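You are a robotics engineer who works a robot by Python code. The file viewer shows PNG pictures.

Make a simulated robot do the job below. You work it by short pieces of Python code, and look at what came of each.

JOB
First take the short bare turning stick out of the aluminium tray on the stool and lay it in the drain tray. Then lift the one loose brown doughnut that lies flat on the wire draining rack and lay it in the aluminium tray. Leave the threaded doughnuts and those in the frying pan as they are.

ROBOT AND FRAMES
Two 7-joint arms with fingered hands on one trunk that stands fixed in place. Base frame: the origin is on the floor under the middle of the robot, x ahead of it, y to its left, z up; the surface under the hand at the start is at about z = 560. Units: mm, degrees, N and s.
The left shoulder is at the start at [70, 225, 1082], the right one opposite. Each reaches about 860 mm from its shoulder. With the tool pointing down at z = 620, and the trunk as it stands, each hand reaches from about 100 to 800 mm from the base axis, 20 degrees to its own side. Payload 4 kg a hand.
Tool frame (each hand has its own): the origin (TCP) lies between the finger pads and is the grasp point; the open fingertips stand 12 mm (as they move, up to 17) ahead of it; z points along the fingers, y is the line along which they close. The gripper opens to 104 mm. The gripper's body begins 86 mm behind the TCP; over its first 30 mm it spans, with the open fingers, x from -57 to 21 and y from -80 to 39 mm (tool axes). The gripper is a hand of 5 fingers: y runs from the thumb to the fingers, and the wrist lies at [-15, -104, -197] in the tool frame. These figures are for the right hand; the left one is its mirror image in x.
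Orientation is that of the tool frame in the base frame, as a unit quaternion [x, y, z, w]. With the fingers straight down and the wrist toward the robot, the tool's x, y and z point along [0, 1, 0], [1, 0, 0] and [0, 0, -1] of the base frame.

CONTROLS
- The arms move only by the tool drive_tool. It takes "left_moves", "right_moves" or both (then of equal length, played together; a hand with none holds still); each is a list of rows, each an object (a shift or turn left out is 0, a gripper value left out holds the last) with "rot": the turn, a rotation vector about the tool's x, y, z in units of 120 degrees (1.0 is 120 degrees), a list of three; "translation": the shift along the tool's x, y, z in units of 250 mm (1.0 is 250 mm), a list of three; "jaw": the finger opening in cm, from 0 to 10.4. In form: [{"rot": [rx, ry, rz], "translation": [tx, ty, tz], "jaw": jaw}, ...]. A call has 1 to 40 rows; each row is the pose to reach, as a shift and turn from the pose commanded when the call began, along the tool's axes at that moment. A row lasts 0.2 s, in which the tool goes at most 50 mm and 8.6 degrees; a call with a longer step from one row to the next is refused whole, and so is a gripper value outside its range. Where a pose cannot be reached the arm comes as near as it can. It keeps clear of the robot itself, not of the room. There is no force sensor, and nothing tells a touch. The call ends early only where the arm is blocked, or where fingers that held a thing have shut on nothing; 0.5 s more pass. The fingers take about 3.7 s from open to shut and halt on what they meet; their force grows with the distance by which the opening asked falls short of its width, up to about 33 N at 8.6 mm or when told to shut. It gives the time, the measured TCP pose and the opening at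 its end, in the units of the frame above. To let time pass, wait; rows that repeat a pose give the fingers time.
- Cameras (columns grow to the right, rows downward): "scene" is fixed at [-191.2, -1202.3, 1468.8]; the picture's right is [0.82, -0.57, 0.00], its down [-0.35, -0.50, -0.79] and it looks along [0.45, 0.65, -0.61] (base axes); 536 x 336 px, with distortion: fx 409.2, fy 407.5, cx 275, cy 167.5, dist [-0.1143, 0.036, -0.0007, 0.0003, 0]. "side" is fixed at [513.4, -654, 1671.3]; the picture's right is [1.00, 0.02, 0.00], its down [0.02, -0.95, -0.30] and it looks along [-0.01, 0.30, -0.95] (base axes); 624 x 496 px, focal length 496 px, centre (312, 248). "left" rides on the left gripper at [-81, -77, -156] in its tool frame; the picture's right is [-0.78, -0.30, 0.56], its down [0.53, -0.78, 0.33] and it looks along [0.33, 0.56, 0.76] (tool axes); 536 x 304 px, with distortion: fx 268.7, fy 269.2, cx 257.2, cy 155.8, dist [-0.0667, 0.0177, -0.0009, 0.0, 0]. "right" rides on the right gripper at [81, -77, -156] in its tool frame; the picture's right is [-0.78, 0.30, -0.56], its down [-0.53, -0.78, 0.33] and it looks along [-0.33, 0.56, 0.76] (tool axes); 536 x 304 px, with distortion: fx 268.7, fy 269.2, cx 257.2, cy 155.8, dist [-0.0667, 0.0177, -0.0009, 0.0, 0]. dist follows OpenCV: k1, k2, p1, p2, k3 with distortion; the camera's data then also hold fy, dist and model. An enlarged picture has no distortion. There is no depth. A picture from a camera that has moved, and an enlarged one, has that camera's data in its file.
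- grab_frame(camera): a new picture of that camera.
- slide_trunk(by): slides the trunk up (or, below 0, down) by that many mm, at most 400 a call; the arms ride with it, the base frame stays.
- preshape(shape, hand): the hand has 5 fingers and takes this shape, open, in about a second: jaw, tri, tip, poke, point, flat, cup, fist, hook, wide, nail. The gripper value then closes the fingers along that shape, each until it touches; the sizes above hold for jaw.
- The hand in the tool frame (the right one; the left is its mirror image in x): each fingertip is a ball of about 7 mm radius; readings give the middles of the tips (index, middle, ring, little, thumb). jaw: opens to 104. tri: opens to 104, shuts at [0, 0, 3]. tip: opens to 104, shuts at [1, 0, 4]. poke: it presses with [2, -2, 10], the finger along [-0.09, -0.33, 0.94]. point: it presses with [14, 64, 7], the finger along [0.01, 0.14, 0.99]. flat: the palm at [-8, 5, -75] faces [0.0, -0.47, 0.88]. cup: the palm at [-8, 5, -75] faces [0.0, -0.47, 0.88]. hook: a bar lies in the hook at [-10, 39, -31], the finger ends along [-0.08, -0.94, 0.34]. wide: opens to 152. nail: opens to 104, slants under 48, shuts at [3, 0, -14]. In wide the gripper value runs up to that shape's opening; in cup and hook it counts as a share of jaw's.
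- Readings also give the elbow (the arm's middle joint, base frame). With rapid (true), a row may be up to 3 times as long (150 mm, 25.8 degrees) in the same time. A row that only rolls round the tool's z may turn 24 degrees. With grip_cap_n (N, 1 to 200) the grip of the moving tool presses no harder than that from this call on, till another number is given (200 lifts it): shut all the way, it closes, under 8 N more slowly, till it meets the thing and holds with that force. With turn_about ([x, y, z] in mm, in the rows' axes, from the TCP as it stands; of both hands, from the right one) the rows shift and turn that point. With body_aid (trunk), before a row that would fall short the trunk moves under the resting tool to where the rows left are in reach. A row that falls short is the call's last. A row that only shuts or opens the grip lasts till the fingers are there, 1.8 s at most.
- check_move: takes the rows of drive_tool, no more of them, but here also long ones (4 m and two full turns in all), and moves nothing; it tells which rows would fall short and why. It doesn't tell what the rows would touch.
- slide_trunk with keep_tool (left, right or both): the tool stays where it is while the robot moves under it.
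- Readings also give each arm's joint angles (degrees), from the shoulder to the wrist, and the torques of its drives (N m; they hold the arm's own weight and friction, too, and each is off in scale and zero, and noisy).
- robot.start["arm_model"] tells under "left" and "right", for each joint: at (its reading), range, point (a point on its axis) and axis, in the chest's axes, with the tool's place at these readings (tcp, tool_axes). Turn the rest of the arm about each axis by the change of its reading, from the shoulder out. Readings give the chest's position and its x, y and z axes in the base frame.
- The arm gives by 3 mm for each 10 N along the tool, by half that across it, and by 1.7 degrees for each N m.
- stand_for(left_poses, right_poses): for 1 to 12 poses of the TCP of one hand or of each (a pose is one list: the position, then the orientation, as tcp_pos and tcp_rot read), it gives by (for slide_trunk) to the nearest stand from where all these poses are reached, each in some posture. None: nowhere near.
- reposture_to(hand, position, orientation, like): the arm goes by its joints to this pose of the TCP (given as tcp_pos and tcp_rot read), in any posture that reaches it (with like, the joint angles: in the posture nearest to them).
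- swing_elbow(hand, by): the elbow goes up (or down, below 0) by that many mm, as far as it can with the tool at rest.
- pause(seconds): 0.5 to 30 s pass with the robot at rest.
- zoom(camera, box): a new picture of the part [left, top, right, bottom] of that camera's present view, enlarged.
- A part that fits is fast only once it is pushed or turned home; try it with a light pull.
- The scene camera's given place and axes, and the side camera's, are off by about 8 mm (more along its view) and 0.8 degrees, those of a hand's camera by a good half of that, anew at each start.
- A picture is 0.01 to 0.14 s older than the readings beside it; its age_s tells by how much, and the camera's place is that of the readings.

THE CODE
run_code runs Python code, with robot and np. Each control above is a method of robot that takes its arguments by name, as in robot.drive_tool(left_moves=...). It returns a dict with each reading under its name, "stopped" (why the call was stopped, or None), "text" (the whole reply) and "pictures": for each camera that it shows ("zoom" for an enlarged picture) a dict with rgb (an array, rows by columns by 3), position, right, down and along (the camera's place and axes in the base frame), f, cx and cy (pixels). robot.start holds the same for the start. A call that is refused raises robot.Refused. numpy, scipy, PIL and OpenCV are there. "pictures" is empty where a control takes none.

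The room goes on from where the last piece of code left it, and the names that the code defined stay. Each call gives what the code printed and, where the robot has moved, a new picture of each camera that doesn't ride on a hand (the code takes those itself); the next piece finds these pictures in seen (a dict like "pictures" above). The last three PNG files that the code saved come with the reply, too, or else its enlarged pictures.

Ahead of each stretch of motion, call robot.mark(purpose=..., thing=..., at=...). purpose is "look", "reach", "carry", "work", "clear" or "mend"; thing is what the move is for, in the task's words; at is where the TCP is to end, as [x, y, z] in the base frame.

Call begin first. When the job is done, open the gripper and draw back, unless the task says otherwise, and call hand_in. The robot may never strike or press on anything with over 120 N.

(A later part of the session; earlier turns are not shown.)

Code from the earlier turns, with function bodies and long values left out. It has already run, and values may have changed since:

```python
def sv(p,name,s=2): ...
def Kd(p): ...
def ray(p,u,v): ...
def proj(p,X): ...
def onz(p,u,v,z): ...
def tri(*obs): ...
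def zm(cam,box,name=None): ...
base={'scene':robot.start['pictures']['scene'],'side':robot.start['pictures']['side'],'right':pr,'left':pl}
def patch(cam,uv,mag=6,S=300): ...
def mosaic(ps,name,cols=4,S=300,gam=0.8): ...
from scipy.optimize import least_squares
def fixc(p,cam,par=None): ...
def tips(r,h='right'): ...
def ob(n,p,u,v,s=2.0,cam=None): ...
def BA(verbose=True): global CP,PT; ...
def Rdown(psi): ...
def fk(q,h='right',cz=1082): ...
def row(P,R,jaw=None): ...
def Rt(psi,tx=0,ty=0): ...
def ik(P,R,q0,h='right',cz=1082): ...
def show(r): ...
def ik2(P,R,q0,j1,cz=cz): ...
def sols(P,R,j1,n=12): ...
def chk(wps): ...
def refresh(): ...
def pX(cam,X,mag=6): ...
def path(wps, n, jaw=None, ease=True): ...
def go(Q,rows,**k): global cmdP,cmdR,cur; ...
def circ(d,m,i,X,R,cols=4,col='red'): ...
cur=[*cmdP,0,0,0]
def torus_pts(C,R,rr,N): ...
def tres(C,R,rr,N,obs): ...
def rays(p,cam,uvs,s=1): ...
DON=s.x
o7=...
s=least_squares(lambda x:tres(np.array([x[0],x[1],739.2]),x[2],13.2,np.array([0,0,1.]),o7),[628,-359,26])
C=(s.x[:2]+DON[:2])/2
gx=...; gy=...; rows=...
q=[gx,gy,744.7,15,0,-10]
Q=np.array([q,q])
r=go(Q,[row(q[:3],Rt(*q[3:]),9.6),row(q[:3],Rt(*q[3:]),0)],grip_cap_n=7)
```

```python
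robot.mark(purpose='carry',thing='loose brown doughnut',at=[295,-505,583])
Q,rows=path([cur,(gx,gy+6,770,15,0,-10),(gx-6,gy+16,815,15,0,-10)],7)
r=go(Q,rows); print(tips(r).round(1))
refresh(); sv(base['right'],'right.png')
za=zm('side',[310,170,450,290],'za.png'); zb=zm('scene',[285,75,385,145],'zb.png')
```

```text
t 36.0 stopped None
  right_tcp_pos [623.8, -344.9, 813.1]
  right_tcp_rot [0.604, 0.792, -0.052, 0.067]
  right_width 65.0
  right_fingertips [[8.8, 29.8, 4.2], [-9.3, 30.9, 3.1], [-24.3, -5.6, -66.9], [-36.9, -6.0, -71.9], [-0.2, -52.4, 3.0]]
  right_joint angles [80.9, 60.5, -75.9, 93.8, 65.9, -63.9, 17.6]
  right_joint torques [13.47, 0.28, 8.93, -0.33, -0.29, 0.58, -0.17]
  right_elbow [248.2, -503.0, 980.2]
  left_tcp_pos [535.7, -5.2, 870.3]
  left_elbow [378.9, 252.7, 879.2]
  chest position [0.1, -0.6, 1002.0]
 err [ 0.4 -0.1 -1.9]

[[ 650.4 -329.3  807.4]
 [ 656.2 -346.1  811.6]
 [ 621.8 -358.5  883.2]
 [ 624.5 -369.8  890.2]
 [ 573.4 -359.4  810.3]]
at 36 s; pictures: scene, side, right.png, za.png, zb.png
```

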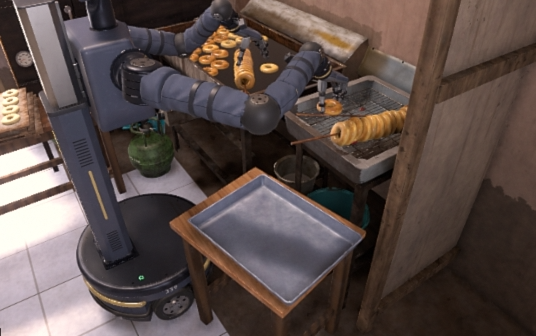

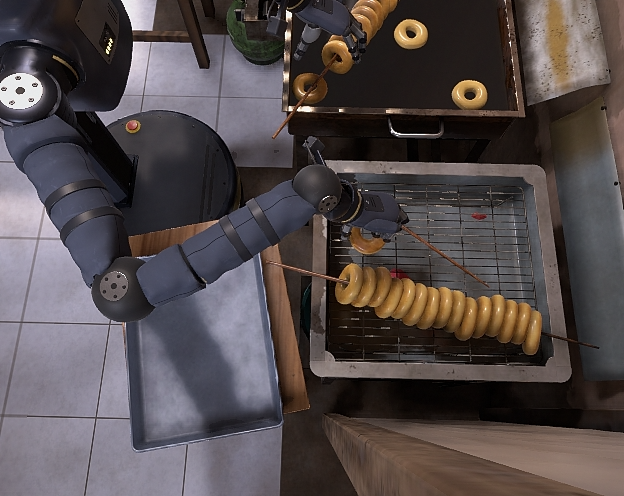

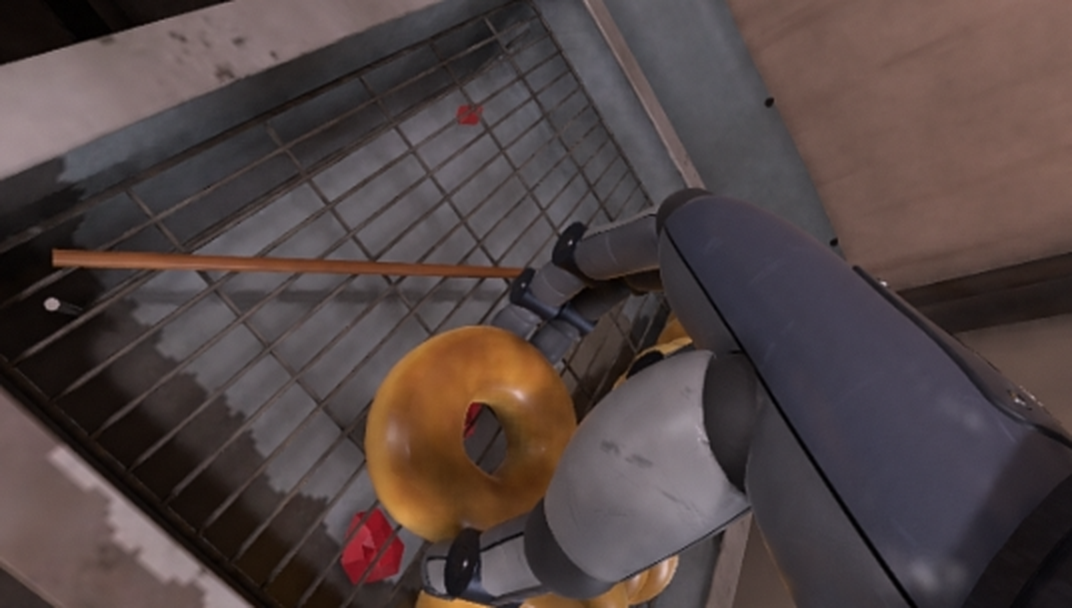

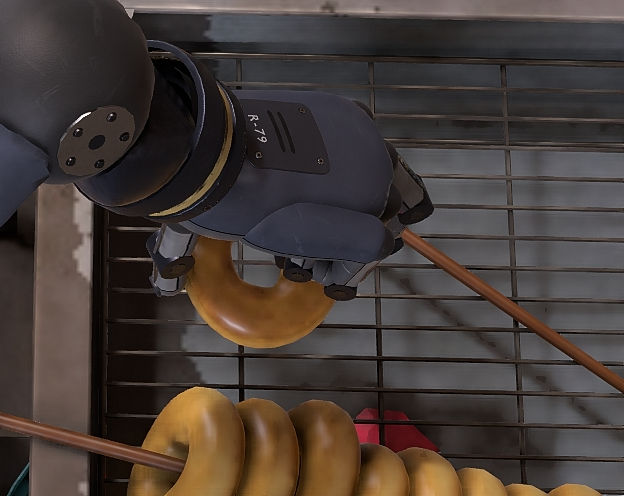

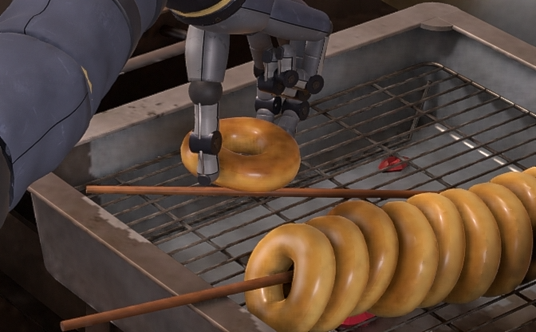

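```python
Q,rows=path([cur,(560,-355,832,16,0,-10),(430,-425,832,20,0,-10),(335,-490,795,24,0,-10),(300,-515,700,25,0,-10),(295,-518,596,25,0,-10)],25)
t=robot.check_move(right_moves=rows+[row([295,-518,580],Rt(25,0,-10)),row([295,-518,720],Rt(25,0,-10))])['text']; print(t); print(Q[:,:3].round(0).tolist())
if t.startswith('every'):
    r=go(Q,rows); print(tips(r).round(1))
    refresh(); sv(base['right'],'right.png')
    za=zm('side',[140,260,290,400],'za.png'); zb=zm('scene',[220,185,330,265],'zb.png')
```

```text
every row is in reach
right fingertips at the last pose, as now bent (base frame): [[319.0, -497.0, 715.0], [328.0, -513.0, 718.0], [297.0, -532.0, 789.0], [300.0, -542.0, 796.0], [249.0, -540.0, 717.0]]
[[619.0, -345.0, 817.0], [610.0, -346.0, 820.0], [596.0, -348.0, 825.0], [579.0, -351.0, 830.0], [558.0, -355.0, 832.0], [534.0, -364.0, 832.0], [509.0, -375.0, 832.0], [485.0, -390.0, 832.0], [462.0, -405.0, 832.0], [439.0, -420.0, 832.0], [416.0, -434.0, 831.0], [392.0, -450.0, 826.0], [368.0, -466.0, 817.0], [348.0, -481.0, 806.0], [333.0, -491.0, 793.0], [321.0, -500.0, 774.0], [310.0, -508.0, 747.0], [303.0, -513.0, 718.0], [299.0, -515.0, 691.0], [297.0, -517.0, 665.0], [296.0, -517.0, 643.0], [295.0, -518.0, 625.0], [295.0, -518.0, 611.0], [295.0, -518.0, 601.0], [295.0, -518.0, 596.0]]
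t 41.5 stopped None
  right_tcp_pos [295.1, -516.7, 596.9]
  right_tcp_rot [0.537, 0.84, -0.045, 0.071]
  right_width 64.8
  right_fingertips [[8.8, 29.8, 4.2], [-9.3, 30.9, 3.1], [-24.3, -5.6, -66.9], [-36.9, -6.0, -71.9], [-0.6, -50.7, 2.6]]
  right_joint angles [83.3, 112.0, -126.9, 110.3, 102.0, -12.6, -49.5]
  right_joint torques [0.21, 1.38, 6.84, 0.88, 0.03, 0.58, -0.1]
  right_elbow [-35.8, -538.6, 1000.2]
  left_tcp_pos [535.7, -5.4, 870.3]
  left_elbow [374.3, 250.8, 877.1]
  chest position [0.3, 0.7, 999.5]
 err [0.1 1.3 0.9]

[[ 318.8 -497.   591.3]
 [ 327.2 -512.5  595.4]
 [ 295.3 -530.6  666.9]
 [ 299.8 -541.3  674. ]
 [ 249.5 -538.9  594.4]]
at 41 s; pictures: scene, side, right.png, za.png, zb.png
```

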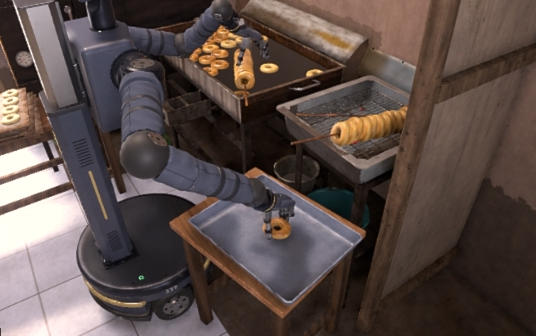

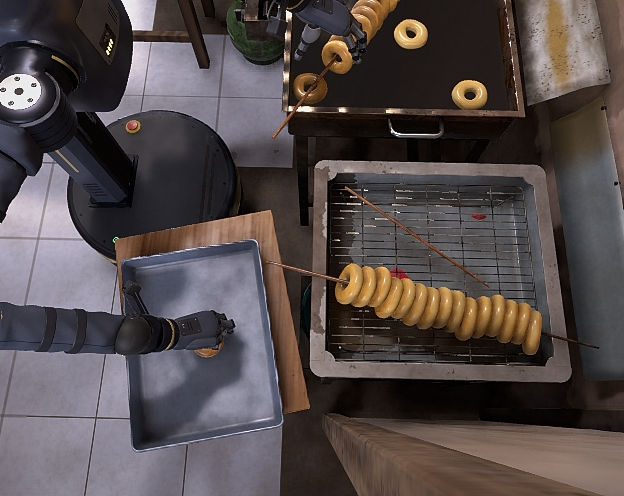

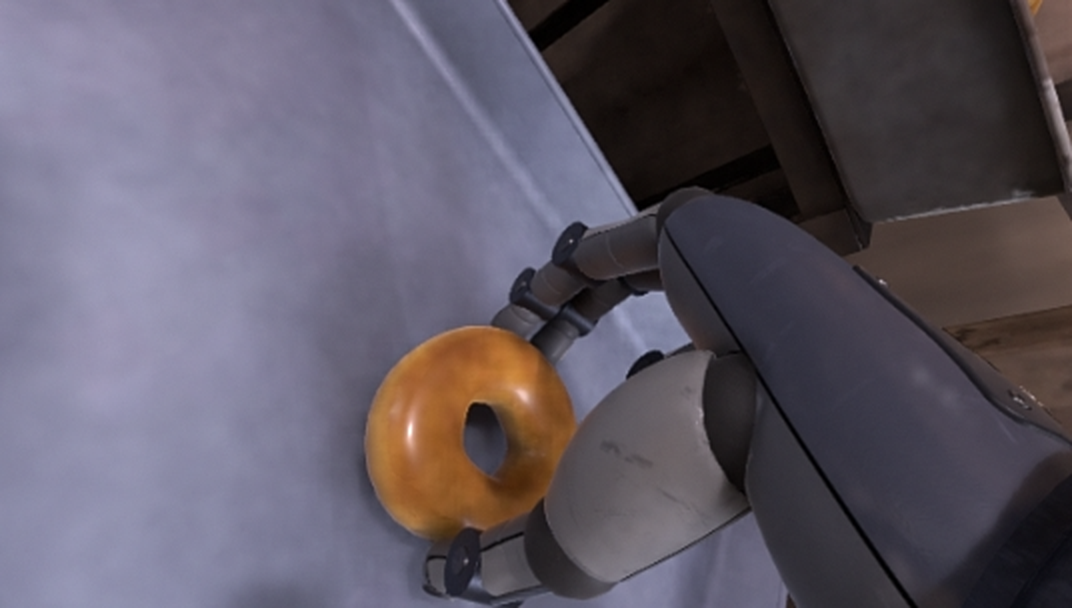

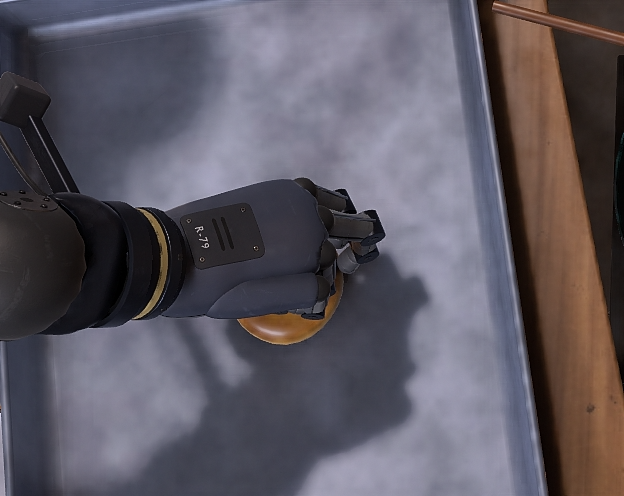

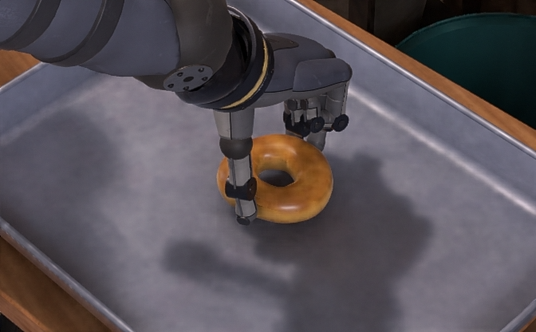

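```python
Q=np.array([[295,-518,z,25,0,-10] for z in (590,585,582,580.3)])
r=go(Q,[row(q[:3],Rt(*q[3:])) for q in Q])
robot.mark(purpose='clear',thing='loose brown doughnut',at=[290,-520,760])
r=go(np.array([cur]),[{'jaw':10.4}],grip_cap_n=200)
refresh(); sv(base['right'],'right.png')
if r['right_width']>95:
    Q,rows=path([cur,(292,-519.4,610,25,0,-10),(290,-520,760,25,0,-5)],8,jaw=10.4)
    t=robot.check_move(right_moves=rows)['text']; print(t)
    if t.startswith('every'): r=go(Q,rows)
za=zm('side',[290,140,610,400],'za.png'); zb=zm('scene',[160,155,380,325],'zb.png')
```

```text
t 42.6 stopped None
  right_tcp_pos [294.9, -517.5, 581.7]
  right_tcp_rot [0.537, 0.84, -0.046, 0.071]
  right_width 64.7
  right_fingertips [[8.8, 29.8, 4.2], [-9.3, 30.9, 3.1], [-24.3, -5.6, -66.9], [-36.9, -6.0, -71.9], [-0.6, -50.7, 2.6]]
  right_joint angles [85.5, 110.1, -131.3, 108.3, 104.2, -10.3, -52.0]
  right_joint torques [-0.1, -0.02, 5.65, 0.25, 0.01, 0.64, -0.1]
  right_elbow [-31.9, -540.9, 993.3]
  left_tcp_pos [535.6, -5.2, 870.3]
  left_elbow [374.3, 250.8, 877.1]
  chest position [0.2, 0.9, 999.5]
 err [-0.1  0.5  1.4]

t 44.4 stopped None
  right_tcp_pos [294.9, -517.7, 579.8]
  right_tcp_rot [0.536, 0.84, -0.045, 0.071]
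  right_width 97.8
  right_fingertips [[8.1, 56.8, 3.4], [-7.0, 59.3, 4.3], [-25.0, -6.9, -54.4], [-36.4, -8.3, -61.9], [-0.2, -59.4, 2.1]]
  right_joint angles [85.7, 110.1, -131.6, 108.3, 104.4, -10.2, -52.3]
  right_joint torques [0.6, 0.59, 6.51, 0.64, 0.09, 0.59, -0.1]
  right_elbow [-29.9, -542.1, 993.5]
  left_tcp_pos [535.7, -5.3, 870.3]
  left_elbow [374.3, 250.8, 877.1]
  chest position [0.3, 0.7, 999.5]
 err [-0.1  0.3 -0.5]

every row is in reach
right fingertips at the last pose, as now bent (base frame): [[338.0, -487.0, 756.0], [347.0, -502.0, 757.0], [293.0, -541.0, 817.0], [296.0, -551.0, 825.0], [237.0, -545.0, 758.0]]
t 47.0 stopped None
  right_tcp_pos [290.1, -520.3, 760.4]
  right_tcp_rot [0.536, 0.843, -0.023, 0.036]
  right_width 97.8
  right_fingertips [[8.1, 56.8, 3.4], [-7.0, 59.3, 4.3], [-25.0, -6.9, -54.4], [-36.4, -8.3, -61.9], [-0.2, -59.4, 2.1]]
  right_joint angles [81.0, 125.3, -94.2, 118.5, 110.8, -45.1, -44.6]
  right_joint torques [-1.43, 1.52, 7.74, -0.94, 0.36, 0.51, -0.07]
  right_elbow [-101.1, -506.3, 1027.1]
  left_tcp_pos [535.6, -5.3, 870.3]
  left_elbow [374.3, 250.8, 877.1]
  chest position [0.1, -0.3, 1000.6]
 err [ 0.1 -0.3  0.4]
at 47 s; pictures: scene, side, right.png, za.png, zb.png
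```

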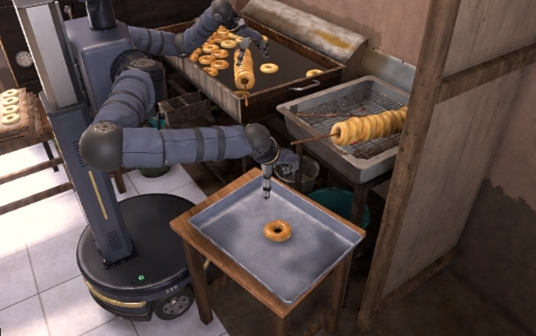

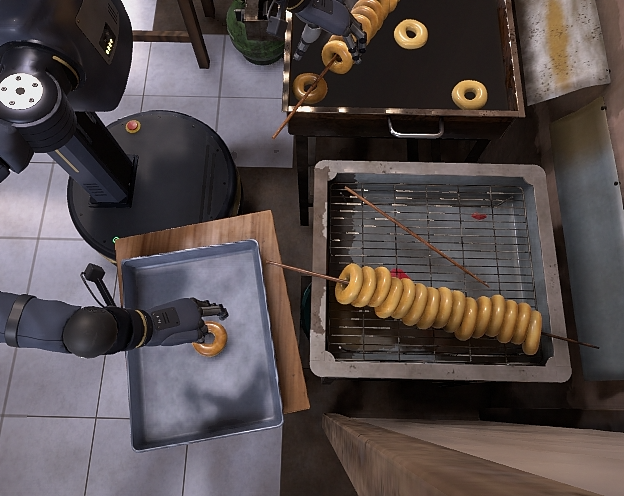

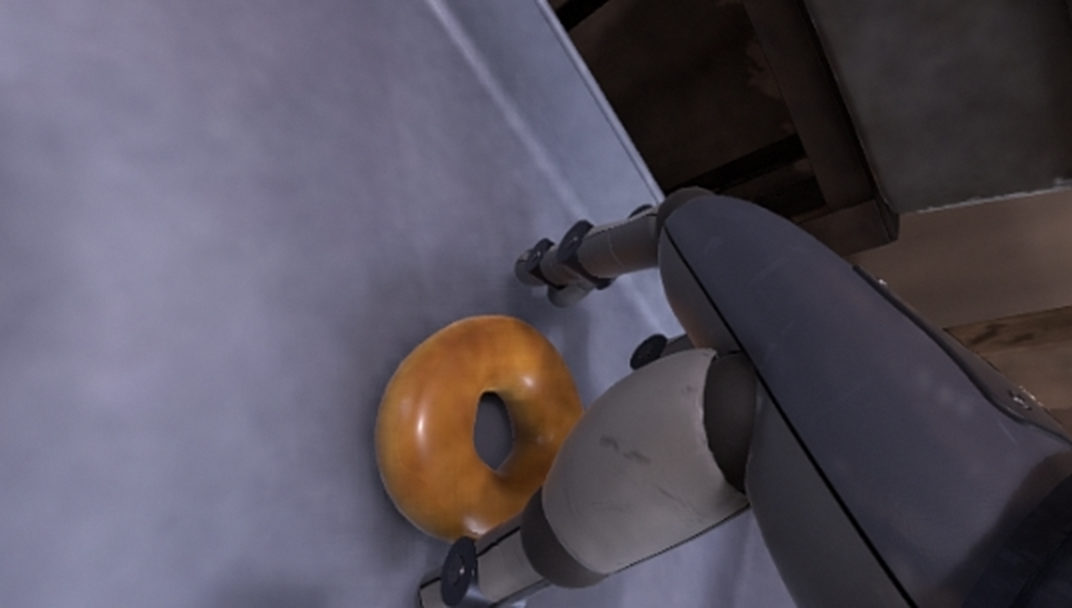

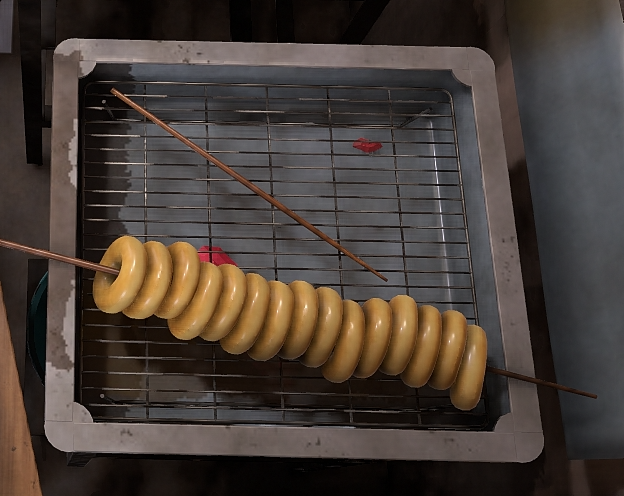

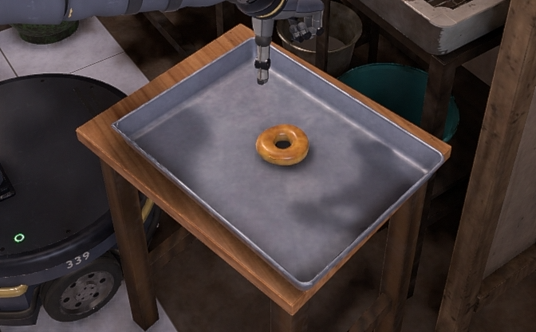

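Request:
hand_in()

```text
Handed in.
```

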